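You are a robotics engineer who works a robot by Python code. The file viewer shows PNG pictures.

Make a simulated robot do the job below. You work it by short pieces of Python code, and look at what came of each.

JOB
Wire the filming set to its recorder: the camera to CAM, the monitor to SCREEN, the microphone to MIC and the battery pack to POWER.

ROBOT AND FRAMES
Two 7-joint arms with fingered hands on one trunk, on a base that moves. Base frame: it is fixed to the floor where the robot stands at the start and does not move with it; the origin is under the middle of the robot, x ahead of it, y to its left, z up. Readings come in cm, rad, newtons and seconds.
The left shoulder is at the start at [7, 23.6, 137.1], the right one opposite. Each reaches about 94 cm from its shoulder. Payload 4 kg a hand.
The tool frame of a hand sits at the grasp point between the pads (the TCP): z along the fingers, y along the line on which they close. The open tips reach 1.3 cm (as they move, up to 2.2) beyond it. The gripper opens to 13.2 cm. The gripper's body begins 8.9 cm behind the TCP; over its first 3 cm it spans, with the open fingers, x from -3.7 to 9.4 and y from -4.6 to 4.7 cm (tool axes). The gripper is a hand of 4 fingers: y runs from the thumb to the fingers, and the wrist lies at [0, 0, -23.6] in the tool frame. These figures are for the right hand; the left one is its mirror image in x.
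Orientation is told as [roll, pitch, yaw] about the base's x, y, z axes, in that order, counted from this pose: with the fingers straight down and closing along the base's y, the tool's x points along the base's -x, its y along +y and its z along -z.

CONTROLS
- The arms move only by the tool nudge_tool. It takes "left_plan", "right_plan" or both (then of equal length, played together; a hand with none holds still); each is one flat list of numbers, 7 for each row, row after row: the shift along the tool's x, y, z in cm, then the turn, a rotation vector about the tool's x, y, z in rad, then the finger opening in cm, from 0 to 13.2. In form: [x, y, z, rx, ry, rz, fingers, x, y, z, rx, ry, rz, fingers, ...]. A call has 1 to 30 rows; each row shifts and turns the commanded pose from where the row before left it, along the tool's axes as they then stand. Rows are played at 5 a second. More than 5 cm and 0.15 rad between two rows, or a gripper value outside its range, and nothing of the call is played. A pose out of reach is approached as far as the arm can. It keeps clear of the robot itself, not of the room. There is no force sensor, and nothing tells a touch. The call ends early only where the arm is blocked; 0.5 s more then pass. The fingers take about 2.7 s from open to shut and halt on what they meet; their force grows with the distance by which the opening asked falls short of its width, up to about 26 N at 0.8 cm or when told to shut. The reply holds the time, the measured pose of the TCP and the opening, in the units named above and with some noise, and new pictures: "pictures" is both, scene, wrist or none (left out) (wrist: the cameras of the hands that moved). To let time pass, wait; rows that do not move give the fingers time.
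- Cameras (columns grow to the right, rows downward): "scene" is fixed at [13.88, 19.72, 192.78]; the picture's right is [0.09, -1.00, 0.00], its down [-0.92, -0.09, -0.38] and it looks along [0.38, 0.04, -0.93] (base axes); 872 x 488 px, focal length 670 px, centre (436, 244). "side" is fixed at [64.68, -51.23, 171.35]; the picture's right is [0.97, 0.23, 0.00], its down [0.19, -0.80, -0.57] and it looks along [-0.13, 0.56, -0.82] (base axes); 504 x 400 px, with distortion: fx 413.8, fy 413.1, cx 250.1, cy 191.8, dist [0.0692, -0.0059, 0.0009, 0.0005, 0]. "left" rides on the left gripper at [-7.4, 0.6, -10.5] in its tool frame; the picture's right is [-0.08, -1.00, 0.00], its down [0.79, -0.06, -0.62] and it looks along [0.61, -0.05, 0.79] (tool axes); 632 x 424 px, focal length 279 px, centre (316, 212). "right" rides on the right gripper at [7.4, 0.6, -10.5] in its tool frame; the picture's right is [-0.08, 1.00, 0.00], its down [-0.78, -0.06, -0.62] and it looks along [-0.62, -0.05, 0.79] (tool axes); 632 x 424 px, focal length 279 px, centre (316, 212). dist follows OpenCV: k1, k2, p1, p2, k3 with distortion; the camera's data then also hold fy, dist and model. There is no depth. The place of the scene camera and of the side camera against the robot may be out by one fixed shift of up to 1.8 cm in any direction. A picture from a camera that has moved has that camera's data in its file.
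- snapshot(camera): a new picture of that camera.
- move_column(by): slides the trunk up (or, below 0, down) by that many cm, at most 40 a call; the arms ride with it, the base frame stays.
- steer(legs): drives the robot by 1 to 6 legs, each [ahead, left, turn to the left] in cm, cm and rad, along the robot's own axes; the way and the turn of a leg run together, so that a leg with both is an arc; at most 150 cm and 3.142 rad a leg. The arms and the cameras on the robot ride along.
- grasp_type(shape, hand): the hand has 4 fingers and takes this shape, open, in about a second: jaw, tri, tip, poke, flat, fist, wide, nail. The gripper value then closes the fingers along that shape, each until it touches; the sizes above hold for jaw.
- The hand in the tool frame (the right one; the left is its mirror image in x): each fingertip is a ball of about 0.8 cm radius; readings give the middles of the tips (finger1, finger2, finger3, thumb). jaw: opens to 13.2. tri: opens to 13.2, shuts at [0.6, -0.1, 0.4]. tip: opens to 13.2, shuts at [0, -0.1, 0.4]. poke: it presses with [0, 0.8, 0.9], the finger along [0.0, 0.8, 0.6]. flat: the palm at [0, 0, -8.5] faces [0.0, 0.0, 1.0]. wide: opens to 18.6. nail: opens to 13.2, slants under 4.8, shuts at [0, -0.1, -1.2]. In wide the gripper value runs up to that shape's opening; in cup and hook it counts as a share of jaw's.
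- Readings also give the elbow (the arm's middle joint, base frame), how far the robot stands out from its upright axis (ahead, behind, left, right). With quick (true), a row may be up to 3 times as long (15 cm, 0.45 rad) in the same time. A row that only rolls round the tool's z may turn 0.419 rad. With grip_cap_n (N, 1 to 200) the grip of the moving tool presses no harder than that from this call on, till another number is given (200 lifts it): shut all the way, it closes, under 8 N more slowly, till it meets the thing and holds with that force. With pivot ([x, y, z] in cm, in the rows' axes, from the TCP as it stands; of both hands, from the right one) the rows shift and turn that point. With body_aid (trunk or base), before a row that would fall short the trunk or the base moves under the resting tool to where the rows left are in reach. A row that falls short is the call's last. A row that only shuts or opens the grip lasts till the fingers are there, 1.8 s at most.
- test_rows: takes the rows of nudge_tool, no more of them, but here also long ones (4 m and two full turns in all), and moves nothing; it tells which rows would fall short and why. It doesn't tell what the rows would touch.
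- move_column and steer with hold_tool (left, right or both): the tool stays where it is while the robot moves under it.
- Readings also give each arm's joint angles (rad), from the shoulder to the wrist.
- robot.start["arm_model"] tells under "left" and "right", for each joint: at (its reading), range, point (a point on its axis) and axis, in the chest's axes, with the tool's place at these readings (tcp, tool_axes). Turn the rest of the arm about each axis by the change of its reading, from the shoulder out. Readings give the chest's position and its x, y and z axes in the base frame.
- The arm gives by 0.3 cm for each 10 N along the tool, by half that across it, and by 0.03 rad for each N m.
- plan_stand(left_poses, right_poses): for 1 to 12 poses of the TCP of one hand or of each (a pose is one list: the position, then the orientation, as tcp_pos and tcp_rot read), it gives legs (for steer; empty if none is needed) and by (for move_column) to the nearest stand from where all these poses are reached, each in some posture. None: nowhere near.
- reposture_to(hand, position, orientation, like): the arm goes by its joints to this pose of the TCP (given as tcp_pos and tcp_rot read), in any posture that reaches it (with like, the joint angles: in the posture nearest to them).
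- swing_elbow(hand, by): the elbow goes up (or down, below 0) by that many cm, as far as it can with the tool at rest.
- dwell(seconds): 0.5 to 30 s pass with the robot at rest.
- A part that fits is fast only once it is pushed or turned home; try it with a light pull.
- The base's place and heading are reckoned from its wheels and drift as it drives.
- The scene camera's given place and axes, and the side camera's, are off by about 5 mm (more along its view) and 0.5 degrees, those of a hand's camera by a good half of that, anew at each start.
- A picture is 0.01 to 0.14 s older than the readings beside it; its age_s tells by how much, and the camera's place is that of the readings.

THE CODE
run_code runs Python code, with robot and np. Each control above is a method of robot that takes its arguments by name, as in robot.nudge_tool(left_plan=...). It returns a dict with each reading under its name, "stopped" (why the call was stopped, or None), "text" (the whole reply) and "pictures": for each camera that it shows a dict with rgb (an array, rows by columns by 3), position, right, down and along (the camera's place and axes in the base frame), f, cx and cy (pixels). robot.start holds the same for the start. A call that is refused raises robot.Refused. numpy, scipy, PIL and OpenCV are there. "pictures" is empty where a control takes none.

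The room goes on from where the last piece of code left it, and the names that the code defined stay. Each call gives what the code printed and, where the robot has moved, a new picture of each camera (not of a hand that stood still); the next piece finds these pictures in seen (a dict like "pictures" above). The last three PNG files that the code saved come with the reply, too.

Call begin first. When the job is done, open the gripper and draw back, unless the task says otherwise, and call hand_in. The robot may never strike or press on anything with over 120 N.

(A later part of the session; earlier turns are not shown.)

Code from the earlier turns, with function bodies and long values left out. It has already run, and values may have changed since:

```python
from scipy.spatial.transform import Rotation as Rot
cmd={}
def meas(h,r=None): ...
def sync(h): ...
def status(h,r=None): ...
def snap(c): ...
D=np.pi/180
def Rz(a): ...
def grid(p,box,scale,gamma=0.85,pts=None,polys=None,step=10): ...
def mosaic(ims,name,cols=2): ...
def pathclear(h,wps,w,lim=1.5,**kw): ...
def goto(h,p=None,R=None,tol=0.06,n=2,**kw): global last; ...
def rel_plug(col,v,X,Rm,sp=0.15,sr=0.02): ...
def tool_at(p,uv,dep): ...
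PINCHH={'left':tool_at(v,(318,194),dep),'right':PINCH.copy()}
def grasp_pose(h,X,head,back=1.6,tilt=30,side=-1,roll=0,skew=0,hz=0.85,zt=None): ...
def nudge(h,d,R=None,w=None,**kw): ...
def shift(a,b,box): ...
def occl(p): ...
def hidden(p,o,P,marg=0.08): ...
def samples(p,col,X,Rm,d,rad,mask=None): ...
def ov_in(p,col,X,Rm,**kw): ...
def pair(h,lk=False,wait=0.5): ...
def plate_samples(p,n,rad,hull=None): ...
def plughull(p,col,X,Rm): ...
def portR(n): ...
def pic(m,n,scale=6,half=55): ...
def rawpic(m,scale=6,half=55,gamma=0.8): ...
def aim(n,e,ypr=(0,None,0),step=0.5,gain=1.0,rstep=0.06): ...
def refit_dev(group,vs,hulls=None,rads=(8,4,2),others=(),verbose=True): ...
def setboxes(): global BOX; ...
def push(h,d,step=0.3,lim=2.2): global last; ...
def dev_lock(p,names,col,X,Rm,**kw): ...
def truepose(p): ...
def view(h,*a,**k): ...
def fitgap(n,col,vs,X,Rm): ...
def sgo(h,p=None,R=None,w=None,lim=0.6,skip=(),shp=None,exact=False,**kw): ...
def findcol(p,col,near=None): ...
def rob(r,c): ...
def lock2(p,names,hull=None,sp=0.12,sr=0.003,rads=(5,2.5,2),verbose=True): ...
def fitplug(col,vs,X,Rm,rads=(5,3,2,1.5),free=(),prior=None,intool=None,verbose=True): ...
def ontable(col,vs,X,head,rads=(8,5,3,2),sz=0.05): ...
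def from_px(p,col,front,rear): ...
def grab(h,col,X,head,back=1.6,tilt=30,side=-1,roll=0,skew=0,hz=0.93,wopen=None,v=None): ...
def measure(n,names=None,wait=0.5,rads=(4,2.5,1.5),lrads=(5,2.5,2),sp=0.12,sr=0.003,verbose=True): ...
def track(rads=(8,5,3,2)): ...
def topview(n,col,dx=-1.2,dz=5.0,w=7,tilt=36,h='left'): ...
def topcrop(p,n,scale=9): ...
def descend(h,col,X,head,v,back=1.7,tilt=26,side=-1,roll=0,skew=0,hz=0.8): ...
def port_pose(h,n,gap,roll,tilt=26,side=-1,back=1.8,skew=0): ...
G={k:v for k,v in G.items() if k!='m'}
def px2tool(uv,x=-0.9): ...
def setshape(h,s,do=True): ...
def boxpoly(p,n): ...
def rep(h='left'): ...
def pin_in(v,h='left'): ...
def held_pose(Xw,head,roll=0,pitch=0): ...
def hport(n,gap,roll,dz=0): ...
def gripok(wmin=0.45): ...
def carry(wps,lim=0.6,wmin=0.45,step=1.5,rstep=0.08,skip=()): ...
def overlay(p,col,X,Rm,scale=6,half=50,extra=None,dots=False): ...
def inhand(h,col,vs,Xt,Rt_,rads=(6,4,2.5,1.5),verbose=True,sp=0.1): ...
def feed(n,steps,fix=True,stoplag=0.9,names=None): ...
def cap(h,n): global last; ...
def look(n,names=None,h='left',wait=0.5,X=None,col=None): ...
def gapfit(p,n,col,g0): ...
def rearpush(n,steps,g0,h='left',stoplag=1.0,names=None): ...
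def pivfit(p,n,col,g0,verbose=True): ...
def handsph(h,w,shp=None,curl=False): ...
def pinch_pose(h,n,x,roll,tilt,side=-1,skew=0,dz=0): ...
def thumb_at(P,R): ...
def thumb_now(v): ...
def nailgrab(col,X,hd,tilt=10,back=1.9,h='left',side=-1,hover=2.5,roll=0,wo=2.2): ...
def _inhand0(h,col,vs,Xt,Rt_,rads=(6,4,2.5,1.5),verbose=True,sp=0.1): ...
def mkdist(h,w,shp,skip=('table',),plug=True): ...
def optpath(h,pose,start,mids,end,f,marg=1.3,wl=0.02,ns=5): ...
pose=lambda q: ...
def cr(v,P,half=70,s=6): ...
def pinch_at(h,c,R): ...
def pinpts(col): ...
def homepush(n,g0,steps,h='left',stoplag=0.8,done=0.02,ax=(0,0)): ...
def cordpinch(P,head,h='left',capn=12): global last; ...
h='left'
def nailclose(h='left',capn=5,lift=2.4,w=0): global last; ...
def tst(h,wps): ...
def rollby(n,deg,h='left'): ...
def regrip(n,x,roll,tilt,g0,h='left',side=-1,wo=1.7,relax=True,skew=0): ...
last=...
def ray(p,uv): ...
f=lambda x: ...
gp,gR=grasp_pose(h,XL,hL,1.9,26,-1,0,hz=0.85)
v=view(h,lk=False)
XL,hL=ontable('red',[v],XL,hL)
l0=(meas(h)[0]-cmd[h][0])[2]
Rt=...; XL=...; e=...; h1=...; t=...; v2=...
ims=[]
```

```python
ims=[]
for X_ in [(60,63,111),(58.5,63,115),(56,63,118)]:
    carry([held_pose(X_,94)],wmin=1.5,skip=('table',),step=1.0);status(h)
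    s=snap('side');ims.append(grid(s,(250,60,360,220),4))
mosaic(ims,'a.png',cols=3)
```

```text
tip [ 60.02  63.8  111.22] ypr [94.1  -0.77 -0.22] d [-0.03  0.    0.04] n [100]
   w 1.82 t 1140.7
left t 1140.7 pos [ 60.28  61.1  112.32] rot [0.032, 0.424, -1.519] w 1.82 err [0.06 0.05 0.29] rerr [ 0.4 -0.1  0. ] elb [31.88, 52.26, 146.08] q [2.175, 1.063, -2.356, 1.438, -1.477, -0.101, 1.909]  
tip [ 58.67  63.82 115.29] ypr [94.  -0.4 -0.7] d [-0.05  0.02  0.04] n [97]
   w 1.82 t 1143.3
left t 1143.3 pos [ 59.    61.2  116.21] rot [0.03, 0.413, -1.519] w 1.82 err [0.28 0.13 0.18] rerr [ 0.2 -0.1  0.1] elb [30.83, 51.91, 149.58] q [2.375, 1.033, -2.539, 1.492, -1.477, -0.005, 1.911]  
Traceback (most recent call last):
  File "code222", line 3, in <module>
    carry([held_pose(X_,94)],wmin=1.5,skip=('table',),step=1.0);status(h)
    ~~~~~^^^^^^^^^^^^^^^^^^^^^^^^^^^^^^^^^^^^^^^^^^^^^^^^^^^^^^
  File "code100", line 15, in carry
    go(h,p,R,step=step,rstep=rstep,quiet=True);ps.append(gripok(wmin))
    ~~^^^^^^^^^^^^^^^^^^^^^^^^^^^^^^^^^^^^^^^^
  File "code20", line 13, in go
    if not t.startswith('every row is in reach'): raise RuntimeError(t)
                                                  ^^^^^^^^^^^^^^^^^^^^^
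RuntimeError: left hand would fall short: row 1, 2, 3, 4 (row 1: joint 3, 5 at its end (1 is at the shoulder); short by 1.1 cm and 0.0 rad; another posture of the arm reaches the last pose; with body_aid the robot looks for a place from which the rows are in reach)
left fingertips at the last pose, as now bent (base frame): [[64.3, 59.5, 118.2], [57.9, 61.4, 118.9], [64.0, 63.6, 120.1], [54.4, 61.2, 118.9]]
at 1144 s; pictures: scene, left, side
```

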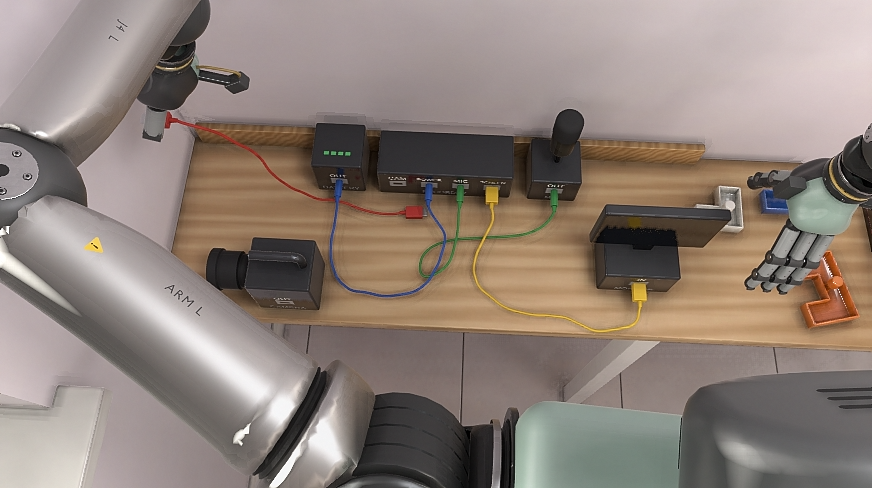

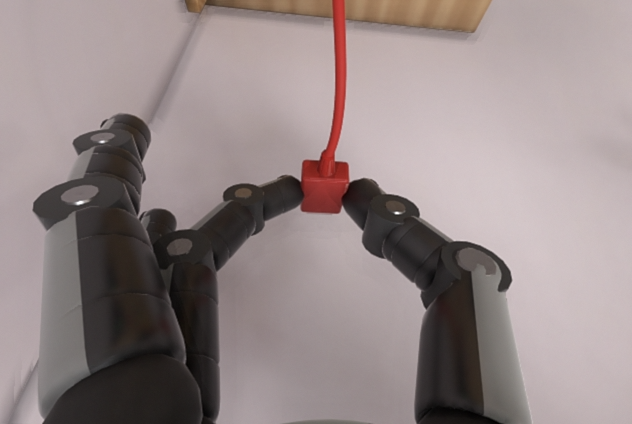

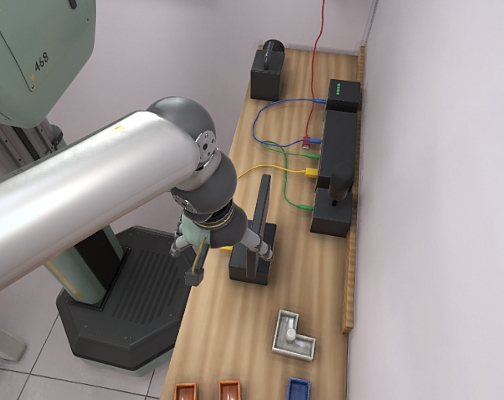

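```python
print(last['trunk travel left (down, up)'] if 'trunk travel left (down, up)' in last else last['text'])
ims=[]
for by in (3,3):
    last=robot.move_column(by=by);sync('left');sync('right');status(h);gripok(1.5)
    s=snap('side');ims.append(grid(s,(250,60,360,220),4))
mosaic(ims,'a.png',cols=3)
```

```text
[-85.2, 8.8]
left t 1144.9 pos [ 59.17  61.09 119.24] rot [0.028, 0.413, -1.52] w 1.67 err [0. 0. 0.] rerr [0. 0. 0.] elb [30.55, 51.88, 152.23] q [2.386, 1.026, -2.552, 1.494, -1.477, 0.003, 1.913]  
tip [ 58.74  63.75 118.23] ypr [93.53 -0.8  -2.07] d [-0.05  0.07  0.03] n [96]
   w 1.67 t 1144.9
left t 1146.6 pos [ 59.02  61.13 122.2 ] rot [0.028, 0.413, -1.52] w 1.68 err [0. 0. 0.] rerr [0. 0. 0.] elb [30.68, 52.19, 155.26] q [2.388, 1.026, -2.553, 1.494, -1.477, 0.005, 1.913]  
tip [ 58.65  63.81 121.36] ypr [93.88 -0.92 -0.95] d [-0.05  0.06  0.05] n [96]
   w 1.68 t 1146.6
at 1148 s; pictures: scene, right, left, side, a.png
```

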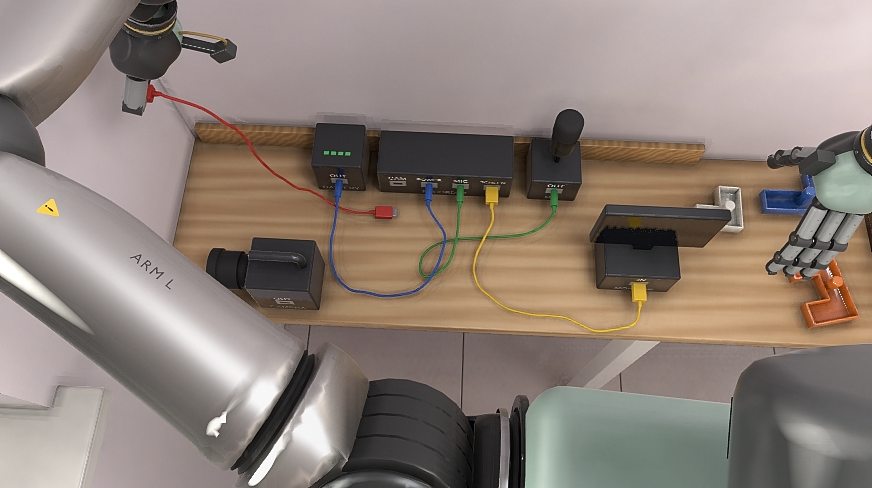

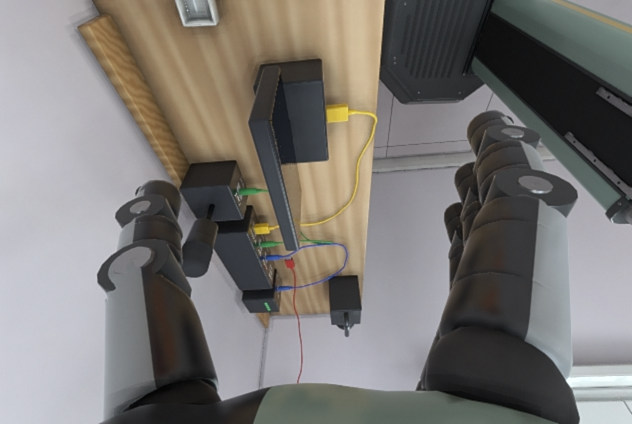

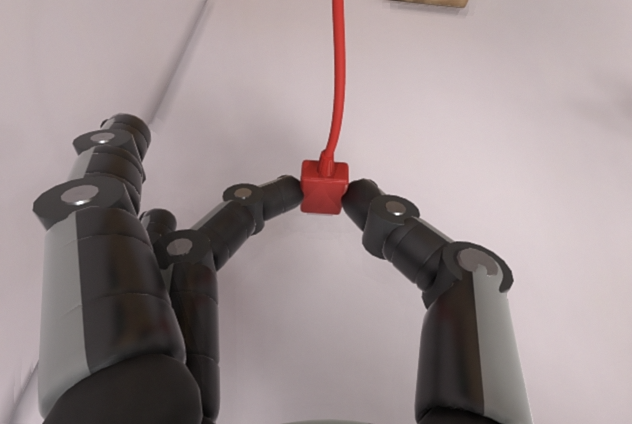

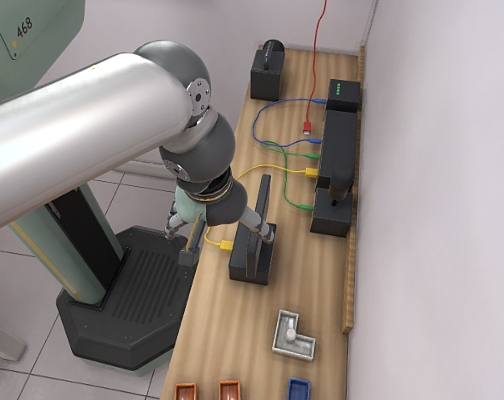

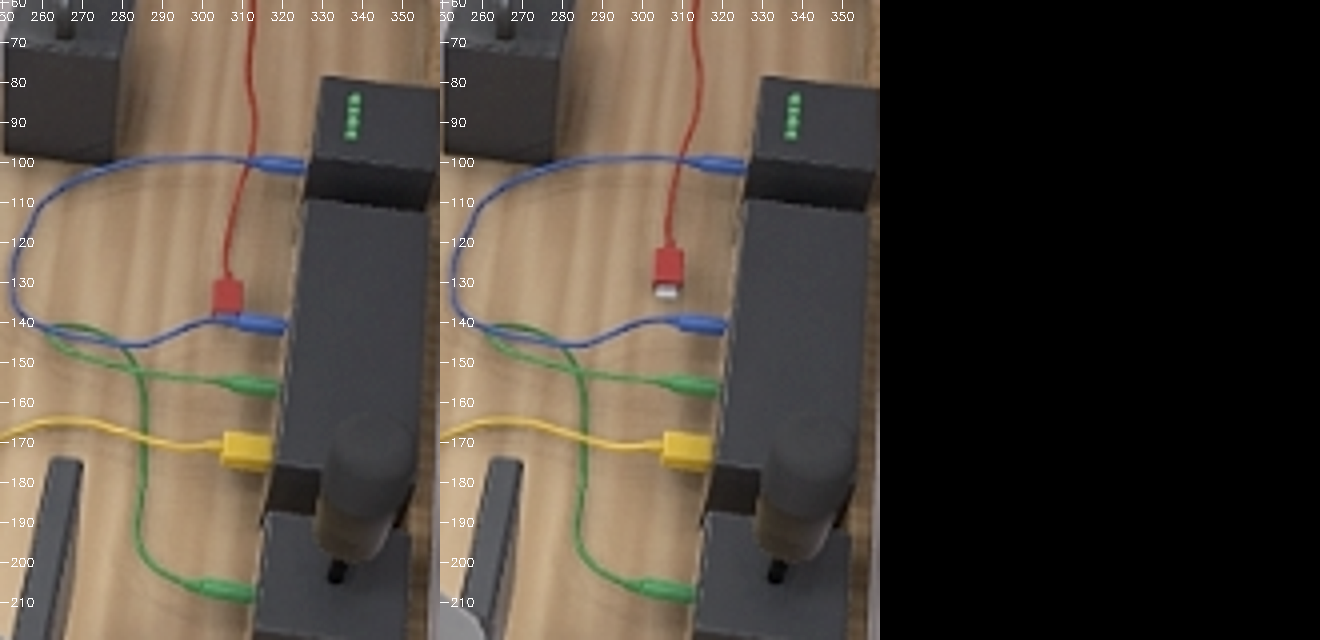

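```python
wps=[held_pose((59,56,117),75,0,6),held_pose((58,47,115),45,0,10),held_pose((55,40,112),20,0,10),held_pose((50,36,106),5,0,8),held_pose((44,36,99),5,0,4),held_pose((39.5,37.5,94),5),held_pose((39,43,91.5),2.2),hport('cam',3,0,dz=1)]
print(pathclear(h,wps,1.8,lim=2.5,shp='held'))
if tst(h,wps):
    ims=[]
    for wp in wps[:4]:
        carry([wp],wmin=1.4,step=1.2,rstep=0.06);status(h)
        s=snap('side');ims.append(grid(s,(220,0,360,170),3))
    mosaic(ims,'a.png',cols=4)
```

```text
[]
9 every row is in reach
tip [ 59.1   56.77 116.82] ypr [74.79  6.27  0.19] d [-0.05  0.06  0.06] n [98]
   w 1.82 t 1149.5
left t 1149.5 pos [ 58.56  54.08 118.28] rot [0.021, 0.293, -1.855] w 1.82 err [-0.14 -0.14  0.07] rerr [-0.2 -0.4 -0.1] elb [28.46, 53.89, 153.52] q [2.384, 1.131, -2.51, 1.719, -1.384, -0.007, 1.754]  
tip [ 58.39  47.38 115.  ] ypr [44.95 10.17  0.38] d [-0.08  0.07  0.07] n [97]
   w 1.82 t 1152.4
left t 1152.4 pos [ 56.82  45.58 116.43] rot [0.02, 0.225, -2.378] w 1.82 err [-0.09 -0.09  0.1 ] rerr [-0.2 -0.3 -0.1] elb [26.71, 55.22, 151.18] q [2.342, 1.23, -2.384, 1.969, -1.36, -0.035, 1.428]  
tip [ 55.68  40.05 111.93] ypr [20.18 10.29  1.57] d [-0.15  0.06  0.11] n [91]
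   w 1.82 t 1154.7
left t 1154.7 pos [ 53.42  39.24 113.45] rot [0.016, 0.226, -2.815] w 1.82 err [-0.03 -0.02  0.12] rerr [-0.1 -0.1 -0. ] elb [25.34, 56.02, 148.8] q [2.265, 1.3, -2.33, 2.189, -1.299, -0.112, 1.161]  
tip [ 50.69  36.   105.9 ] ypr [ 6.19  8.25 -1.05] d [-0.15  0.06  0.08] n [92]
   w 1.82 t 1156.6
left t 1156.6 pos [ 48.33  35.64 107.17] rot [0.017, 0.268, -3.076] w 1.82 err [ 0.07 -0.04 -0.1 ] rerr [-0.2 -0.5 -0. ] elb [22.94, 57.51, 144.66] q [2.047, 1.429, -2.293, 2.363, -1.173, -0.34, 0.927]
at 1157 s; pictures: scene, left, side, a.png
```

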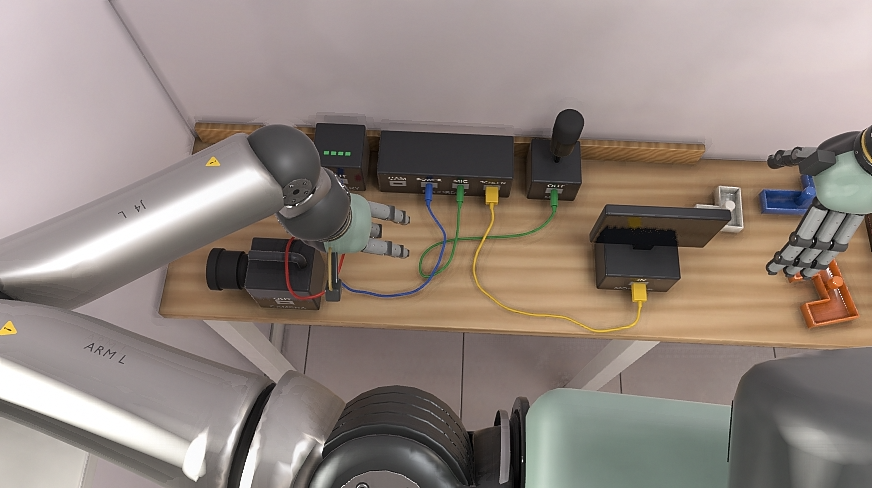

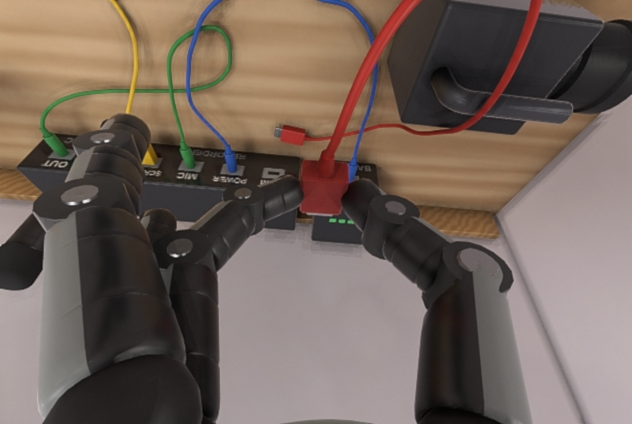

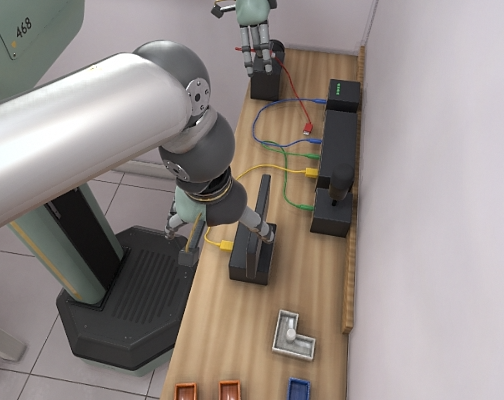

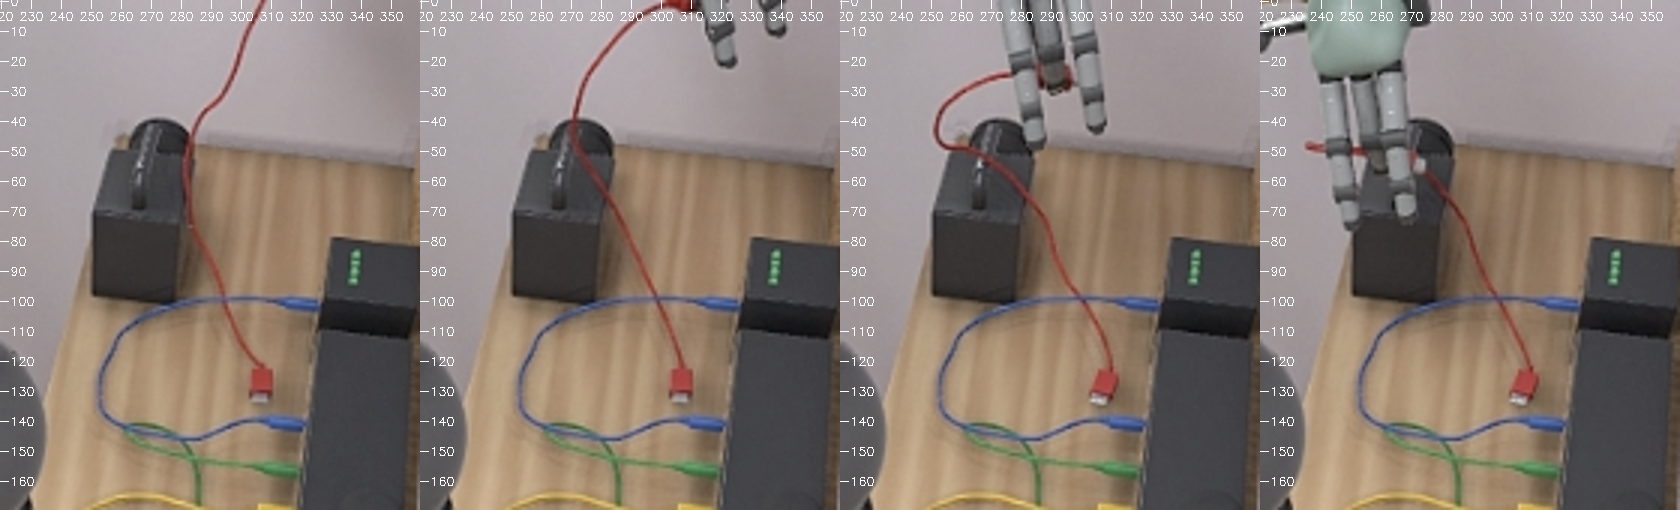

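```python
wps=[held_pose((53,31,108),-10,0,8),held_pose((55,26,108),-25,0,8),held_pose((55,22,107),-35,0,8)]
print(pathclear(h,wps,1.8,lim=2.5,shp='held'))
if tst(h,wps):
    ims=[]
    for wp in wps[:2]:
        ps=carry([wp],wmin=1.4,step=1.0,rstep=0.06);status(h)
        s=snap('side');ims.append(grid(s,(220,0,360,170),3));ims.append(grid(snap('scene'),(230,160,450,330),3))
    mosaic(ims,'a.png',cols=2)
```

```text
[]
3 every row is in reach
tip [ 53.76  30.87 107.93] ypr [-10.64   7.61   1.52] d [-0.14  0.09  0.11] n [97]
   w 1.82 t 1158.8
left t 1158.8 pos [ 51.18  31.08 109.25] rot [0.005, 0.272, 2.919] w 1.82 err [-0.14 -0.04  0.03] rerr [-0.4 -0.   0. ] elb [27.34, 55.85, 146.33] q [1.995, 1.288, -2.182, 2.33, -1.141, -0.243, 0.754]  
tip [ 55.77  25.54 108.13] ypr [-27.4    7.44   0.75] d [-0.15  0.05  0.12] n [99]
   w 1.82 t 1160.8
left t 1160.8 pos [ 53.2   26.54 109.28] rot [0.005, 0.274, 2.655] w 1.82 err [-0.2  -0.01  0.06] rerr [-0.4 -0.1 -0.1] elb [31.36, 53.99, 147.11] q [1.946, 1.154, -2.142, 2.276, -1.072, -0.183, 0.572]
at 1161 s; pictures: scene, left, side, a.png
```

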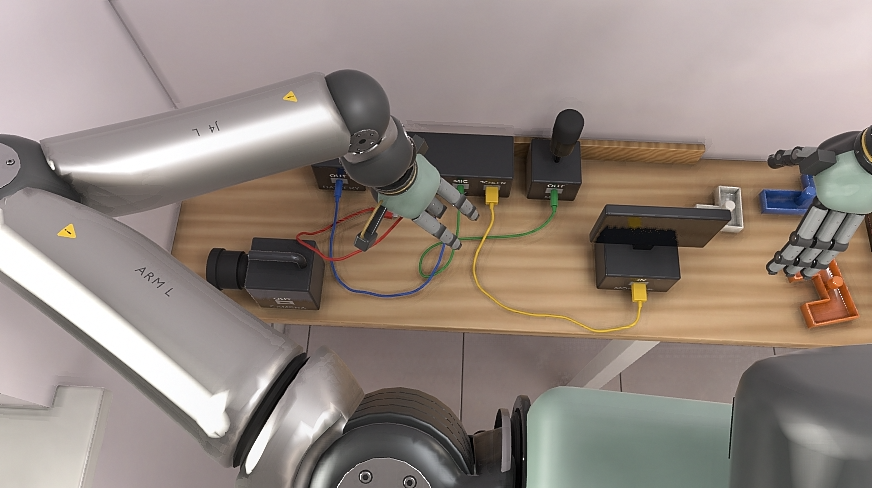

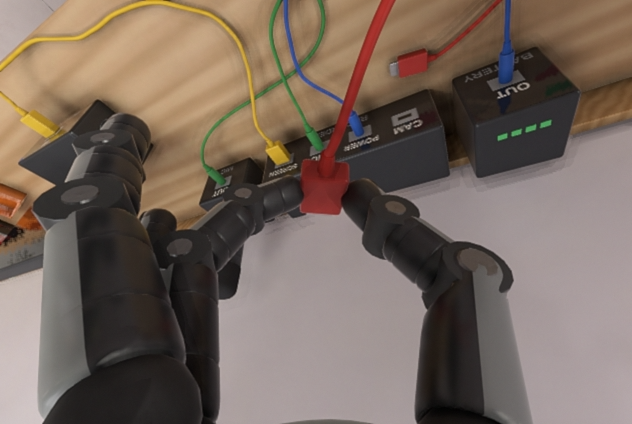

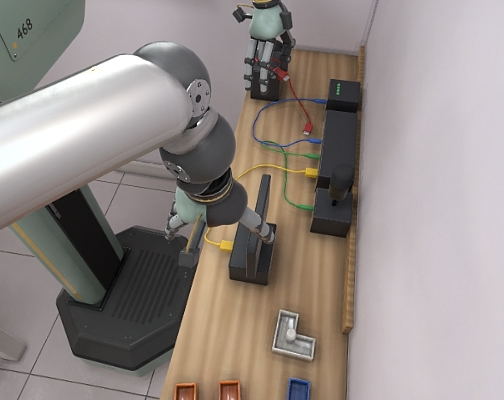

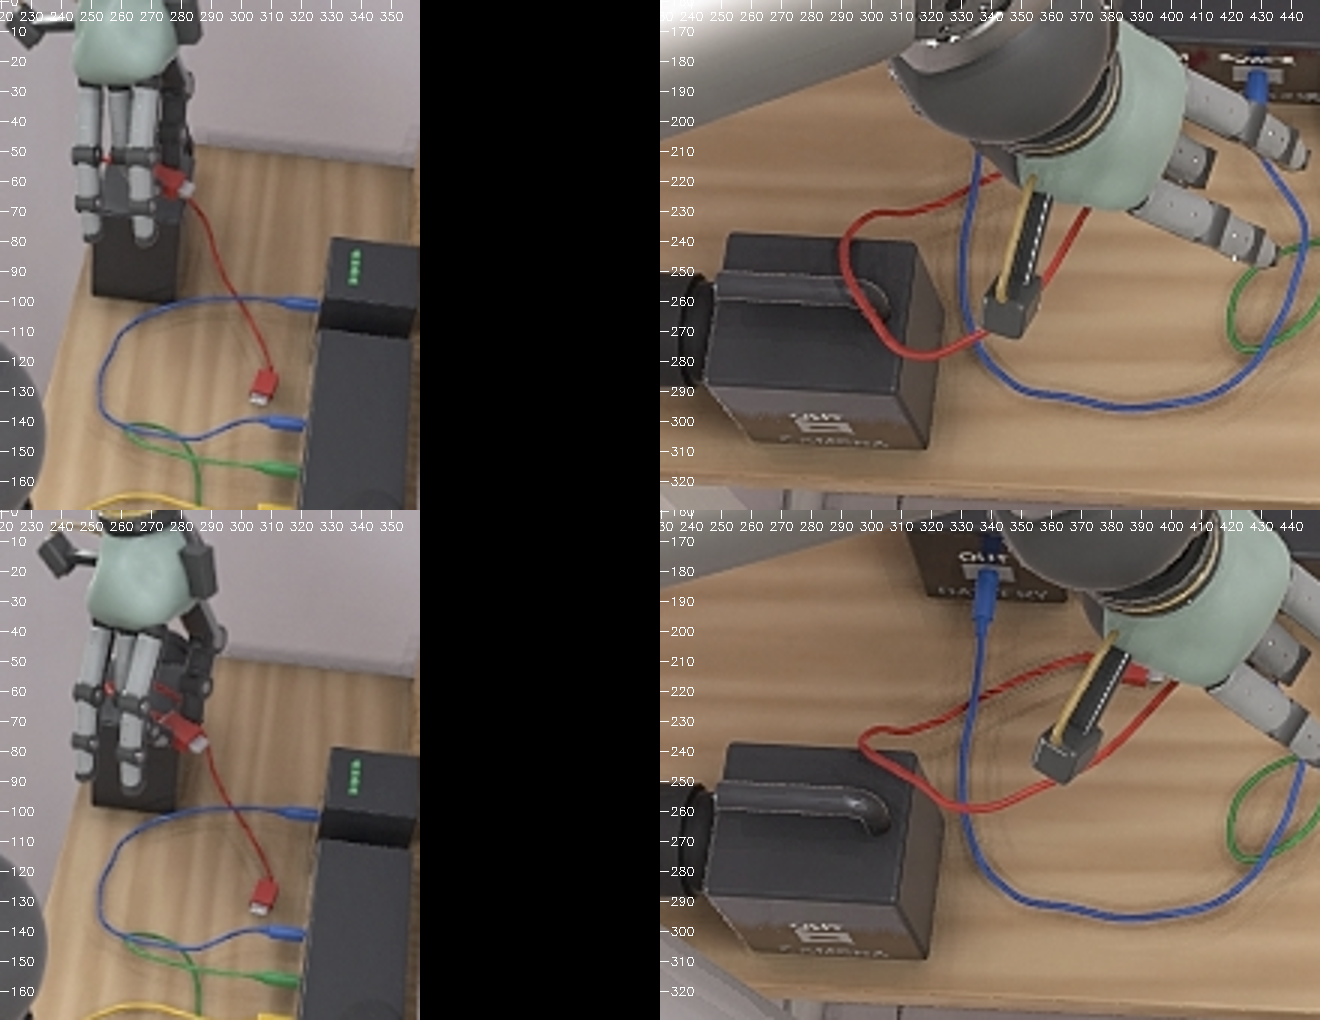

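```python
wps=[held_pose((53,23,103),-25,0,6),held_pose((48,24,98),-15,0,3),held_pose((42.5,29,95),0,0,0)]
print(pathclear(h,wps,1.8,lim=2.5,shp='held'))
if tst(h,wps):
    ims=[]
    for wp in wps:
        ps=carry([wp],wmin=1.4,step=1.0,rstep=0.06);status(h)
        s=snap('side');ims.append(grid(s,(180,20,360,190),3))
    mosaic(ims,'a.png',cols=3)
```

```text
[]
3 every row is in reach
tip [ 53.72  22.7  102.89] ypr [-24.17   6.01   0.38] d [-0.08  0.08  0.07] n [96]
   w 1.82 t 1162.6
left t 1162.6 pos [ 51.34  23.48 104.33] rot [0.018, 0.307, 2.699] w 1.82 err [-0.04 -0.1   0.2 ] rerr [-0.3 -0.4 -0.3] elb [33.39, 52.84, 144.99] q [1.784, 1.096, -2.168, 2.309, -0.935, -0.377, 0.635]  
tip [48.89 23.85 97.87] ypr [-14.7    2.97   0.1 ] d [-0.04  0.06  0.04] n [91]
   w 1.82 t 1164.7
left t 1164.7 pos [46.05 24.41 99.06] rot [0.01, 0.356, 2.875] w 1.82 err [-0.2   0.1   0.03] rerr [ 0.2 -0.3 -0.1] elb [30.86, 54.3, 140.3] q [1.461, 1.182, -2.112, 2.37, -0.791, -0.712, 0.641]  
tip [43.41 29.08 94.97] ypr [ 0.47 -0.21  0.28] d [-0.02  0.06  0.04] n [92]
   w 1.82 t 1166.7
left t 1166.7 pos [40.62 28.81 96.04] rot [0.019, 0.404, 3.14] w 1.82 err [-0.06 -0.03  0.1 ] rerr [-0.2 -0.  -0.1] elb [23.3, 56.69, 138.75] q [1.223, 1.395, -2.168, 2.426, -0.377, -0.929, 0.419]
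at 1167 s; pictures: scene, left, side, a.png
```

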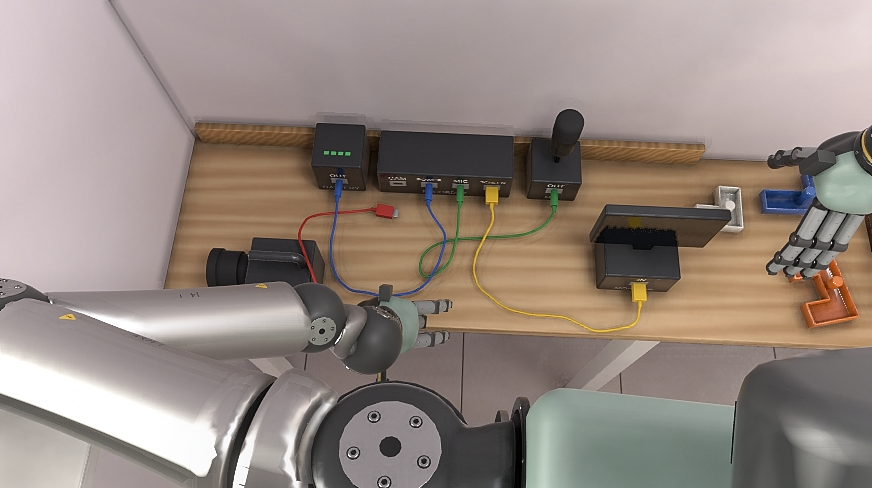

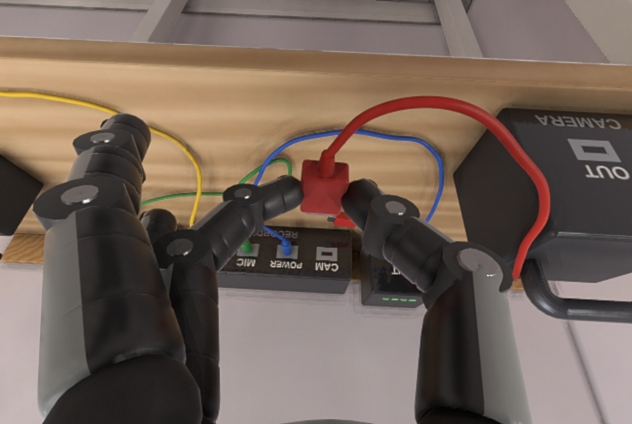

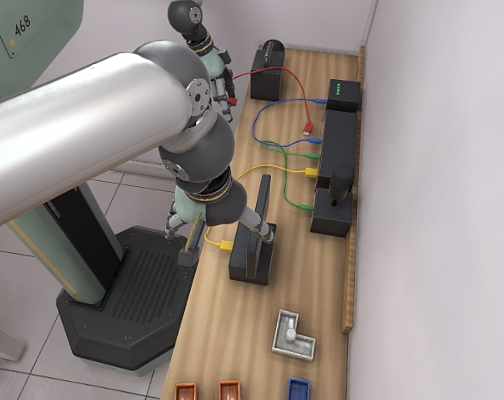

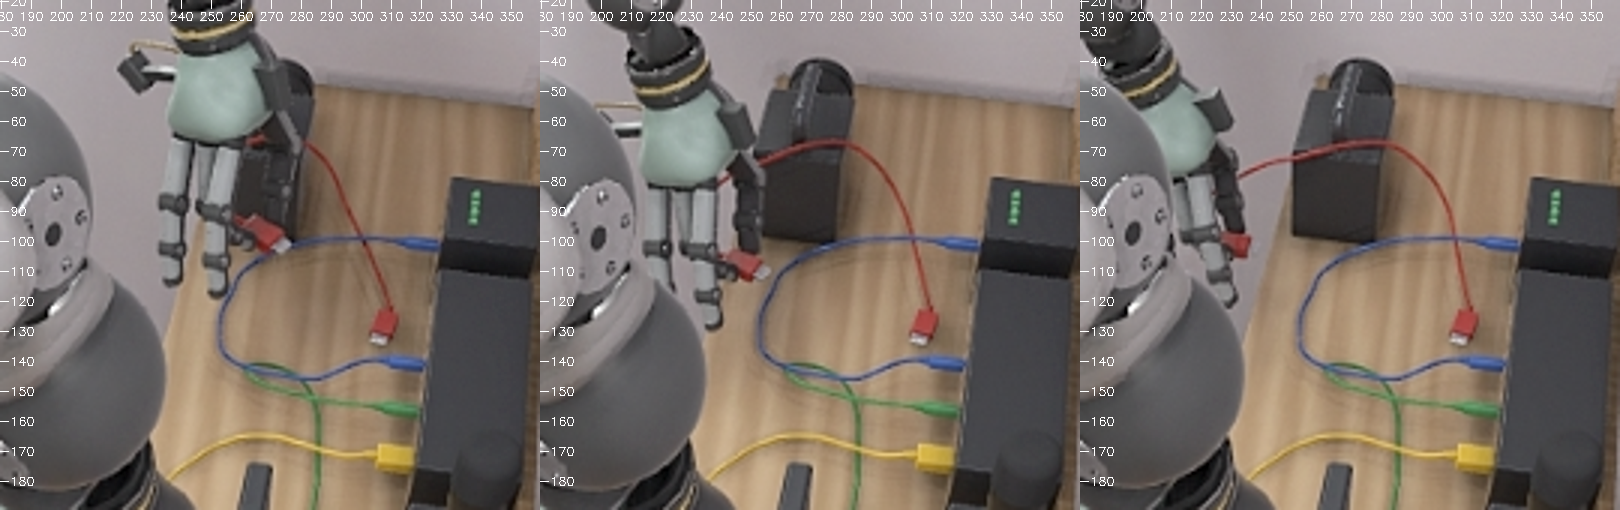

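```python
wps=[held_pose((45,24,93),-12,0,0),held_pose((46,20,92),-20,0,0)]
print(pathclear(h,wps,1.8,lim=2.5,shp='held'))
if tst(h,wps):
    ims=[]
    for wp in wps:
        ps=carry([wp],wmin=1.4,step=1.0,rstep=0.06);status(h)
        s=snap('side');ims.append(grid(s,(180,20,360,190),3))
    mosaic(ims,'a.png',cols=3)
```

```text
[]
2 every row is in reach
tip [45.69 23.82 93.13] ypr [-12.55   0.1    0.3 ] d [-0.03  0.07  0.04] n [96]
   w 1.82 t 1168.3
left t 1168.3 pos [43.1  24.25 94.02] rot [0.028, 0.399, 2.924] w 1.82 err [ 0.03  0.   -0.01] rerr [-0.2  0.1 -0.1] elb [27.67, 55.05, 136.74] q [1.211, 1.232, -2.136, 2.34, -0.4, -0.859, 0.332]  
tip [46.6  19.47 92.15] ypr [-21.81   0.35   1.04] d [-0.04  0.06  0.04] n [97]
   w 1.82 t 1171.1
left t 1171.1 pos [43.94 20.42 93.29] rot [0.024, 0.403, 2.78] w 1.82 err [-0.18 -0.1   0.26] rerr [-0.  -0.2 -0.3] elb [31.73, 53.03, 135.16] q [1.208, 1.105, -2.131, 2.288, -0.408, -0.841, 0.284]
at 1172 s; pictures: scene, left, side, a.png
```

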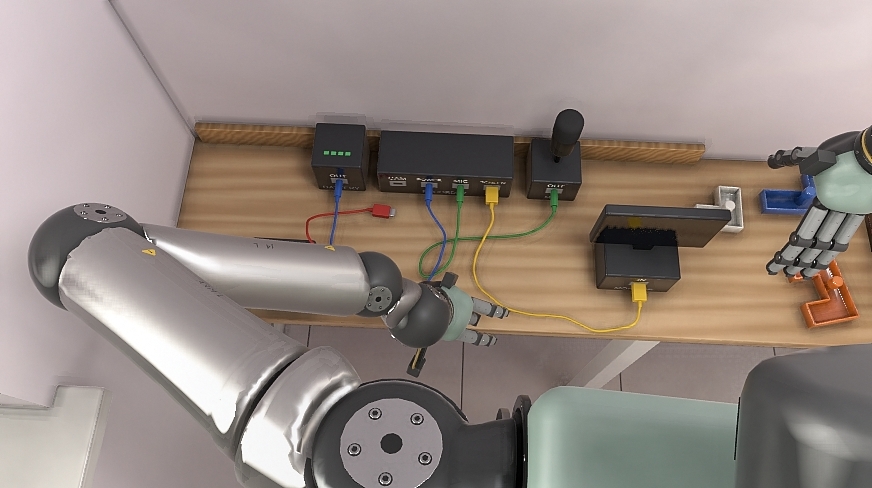

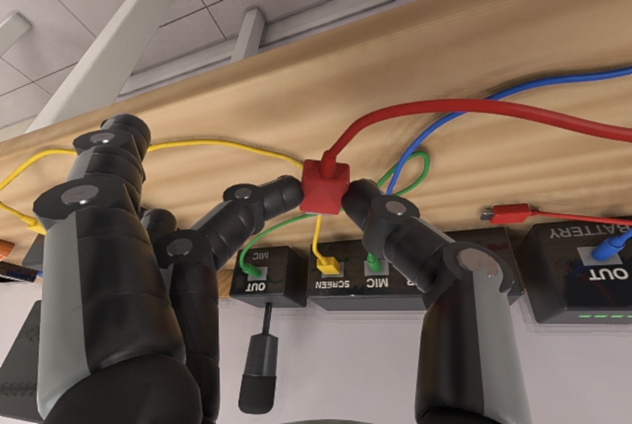

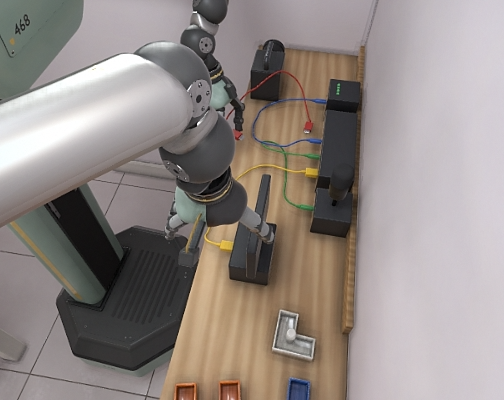

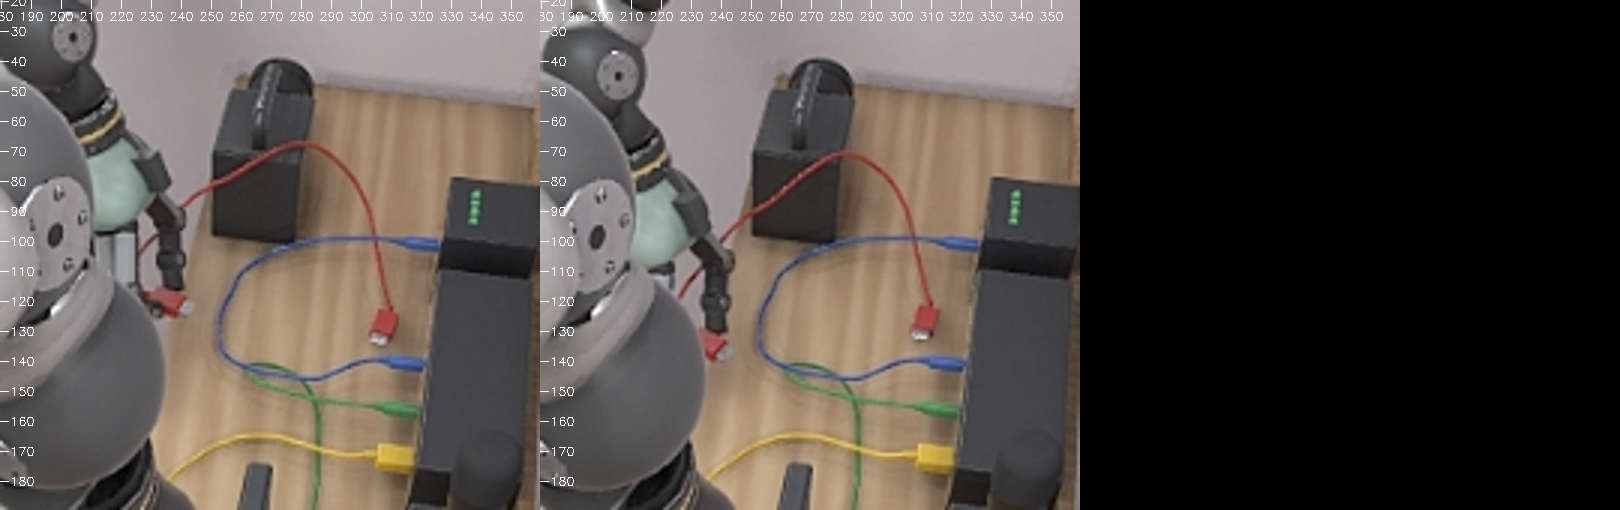

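```python
wps=[held_pose((42,19,89),-15,0,0),held_pose((39.8,21,84),-8,0,0)]
print(pathclear(h,wps,1.8,lim=2.5,shp='held'))
if tst(h,wps):
    ims=[]
    for wp in wps:
        ps=carry([wp],wmin=1.4,step=1.0,rstep=0.06);status(h)
        s=snap('side');ims.append(grid(s,(180,20,360,190),3))
    mosaic(ims,'a.png',cols=3)
```

```text
[(1.97, 'table', 'th'), (2.15, 'table', 'f3')]
2 every row is in reach
tip [42.75 18.63 89.05] ypr [-15.66   0.19  -0.02] d [-0.03  0.06  0.03] n [96]
   w 1.81 t 1177.1
left t 1177.1 pos [39.95 19.26 90.11] rot [0.04, 0.416, 2.907] w 1.81 err [-0.14 -0.09  0.08] rerr [ 0.1 -0.4  0. ] elb [30.37, 52.61, 131.75] q [1.028, 1.075, -2.166, 2.295, -0.094, -0.993, 0.15]  
tip [40.66 20.82 84.05] ypr [-8.19  1.12  0.37] d [-0.02  0.07  0.01] n [95]
   w 1.81 t 1178.7
left t 1178.7 pos [37.84 21.19 85.26] rot [0.043, 0.41, 3.026] w 1.81 err [-0.03  0.07  0.23] rerr [-0.   0.  -0.2] elb [28.64, 51.79, 128.49] q [0.822, 1.038, -2.162, 2.162, 0.234, -0.983, -0.014]
at 1179 s; pictures: scene, left, side, a.png
```

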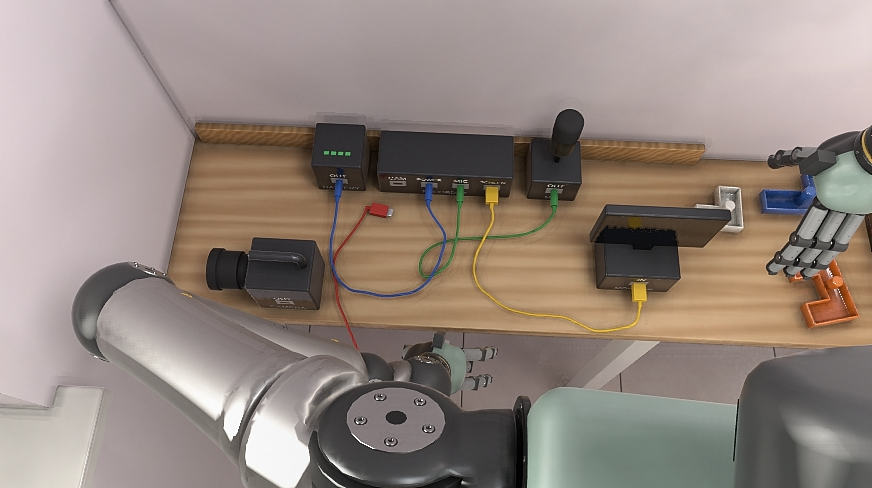

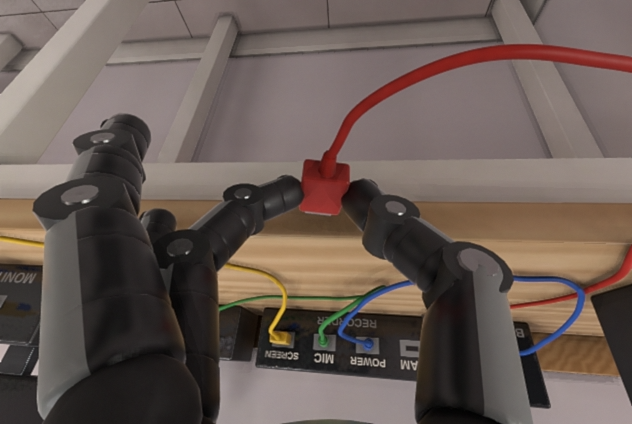

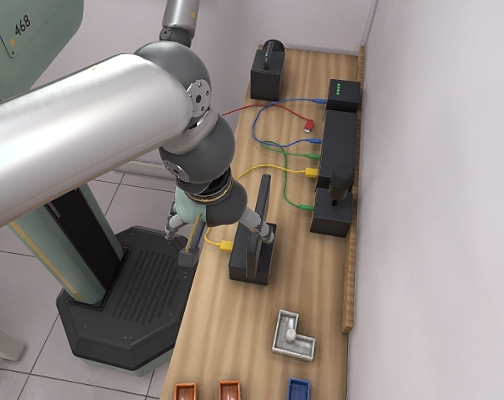

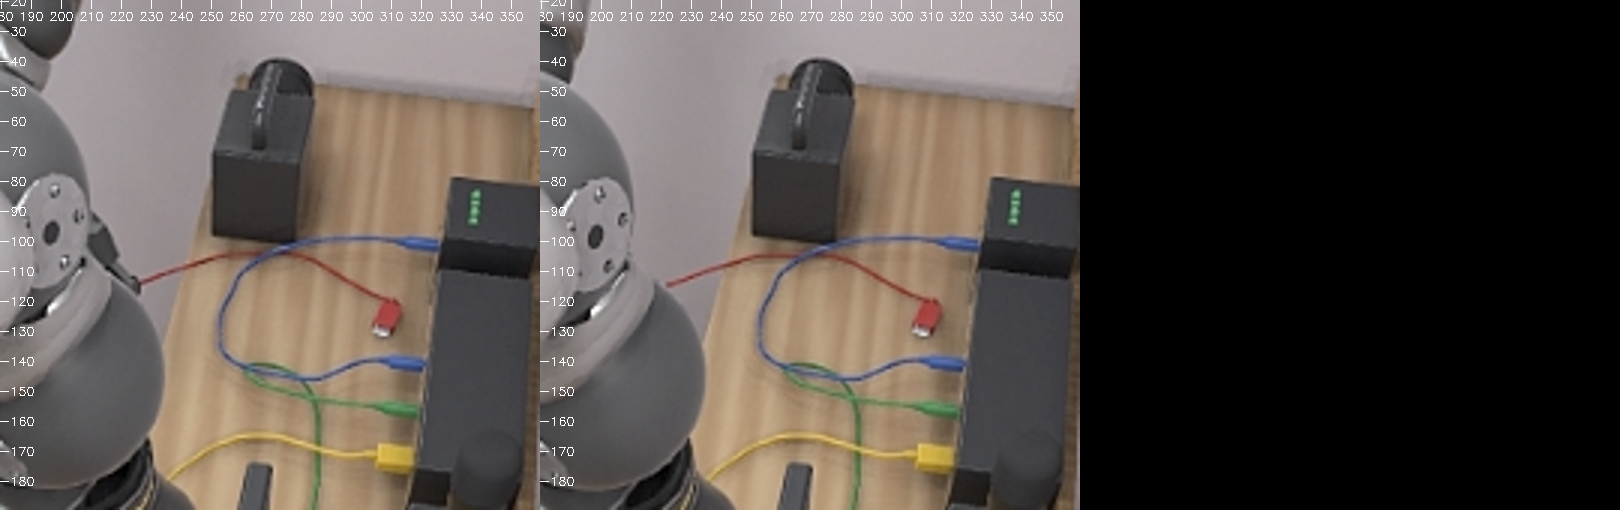

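```python
wps=[held_pose((39.5,27,89),0,0,0),held_pose((39.5,35,91.5),8,0,0),held_pose((39.3,42,91),8,0,0),hport('cam',3.2,0,dz=1)]
print(pathclear(h,wps,1.8,lim=2.0,shp='held'))
if tst(h,wps):
    ims=[]
    for wp in wps:
        ps=carry([wp],wmin=1.4,step=1.0,rstep=0.06);status(h)
        s=snap('side');ims.append(grid(s,(180,20,360,190),3));ims.append(grid(ps[0],(100,0,632,340),1))
    mosaic(ims,'a.png',cols=4)
```

```text
[]
4 every row is in reach
tip [40.24 26.87 89.27] ypr [-0.05 -0.65 -0.22] d [-0.02  0.07  0.02] n [97]
   w 1.81 t 1180.9
left t 1180.9 pos [37.39 26.82 90.22] rot [0.053, 0.432, -3.11] w 1.81 err [-0.14 -0.03  0.17] rerr [-0.  -0.2 -0. ] elb [23.6, 55.55, 133.82] q [0.845, 1.278, -2.161, 2.314, 0.286, -0.963, -0.042]  
tip [40.26 35.06 91.51] ypr [ 7.79 -1.07 -0.67] d [0.01 0.06 0.  ] n [93]
   w 1.81 t 1183.0
left t 1183.0 pos [37.58 34.53 92.59] rot [0.055, 0.43, -2.969] w 1.81 err [ 0.01 -0.04  0.04] rerr [-0.1 -0.1  0. ] elb [17.97, 58.03, 139.66] q [0.885, 1.525, -2.103, 2.337, 0.12, -0.824, 0.101]  
tip [40.   42.03 90.98] ypr [8.4  0.27 0.26] d [-0.11  0.08  0.07] n [81]
   w 1.81 t 1185.5
left t 1185.5 pos [37.31 41.52 92.13] rot [0.055, 0.428, -2.969] w 1.81 err [-0.06 -0.05  0.08] rerr [-0.1 -0.   0. ] elb [14.14, 57.88, 142.41] q [0.878, 1.667, -2.059, 2.234, 0.054, -0.595, 0.089]  
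tip [40.52 46.79 90.05] ypr [ 2.41 -1.21 -0.84] d [-0.13  0.06  0.11] n [92]
   w 1.81 t 1187.1
left t 1187.1 pos [37.7  46.59 91.09] rot [0.054, 0.433, -3.069] w 1.81 err [-0.22 -0.03  0.21] rerr [-0.1 -0.3  0.1] elb [12.51, 58.08, 143.37] q [0.876, 1.721, -2.023, 2.101, 0.009, -0.375, 0.003]
at 1187 s; pictures: scene, left, side
```

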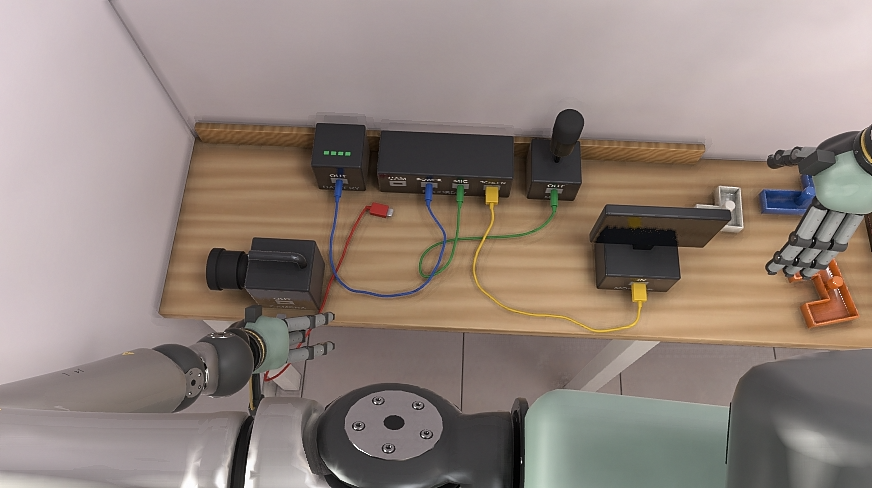

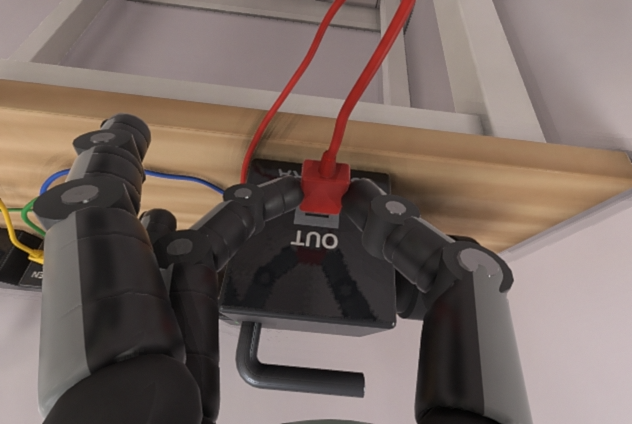

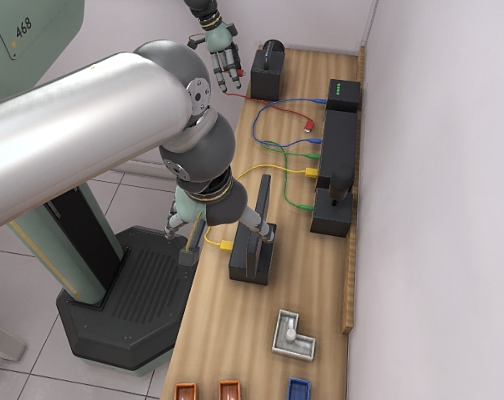

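```python
ps=carry([hport('cam',3.0,0,dz=-1.0)],wmin=1.4,step=0.8)
m=measure('cam');ims=[pic(m,'cam',scale=7,half=55),rawpic(m,scale=7,half=55)]
print(np.round(Rot.from_matrix(G['ref'][1].T@G['R']).as_euler('ZYX')/D,2),G['X'],G['ref'][0])
mosaic(ims,'a.png')
```

```text
tip [41.09 46.88 87.93] ypr [ 1.99 -1.15  0.27] d [-0.01  0.07  0.05] n [97]
   w 1.81 t 1188.2
  lock {'cam': 50} dv [-0.03 -0.08  0.01] [-0.02  0.08 -0.05] med 0.15
t 1188.7 tip [-2.05 -0.1  -0.91] front [-2.9  -0.1  -0.92] ypr [-0.3 -1.1  0.4] pinch in plug [-1.81 -0.17  0.49] n 95 w 1.81 lag [ 0.01 -0.16  0.06]
[-2.66 -3.43  0.89] [ 1.41 -0.18  1.69] [ 1.36 -0.19  1.82]
at 1189 s; pictures: scene, left, side, a.png
```

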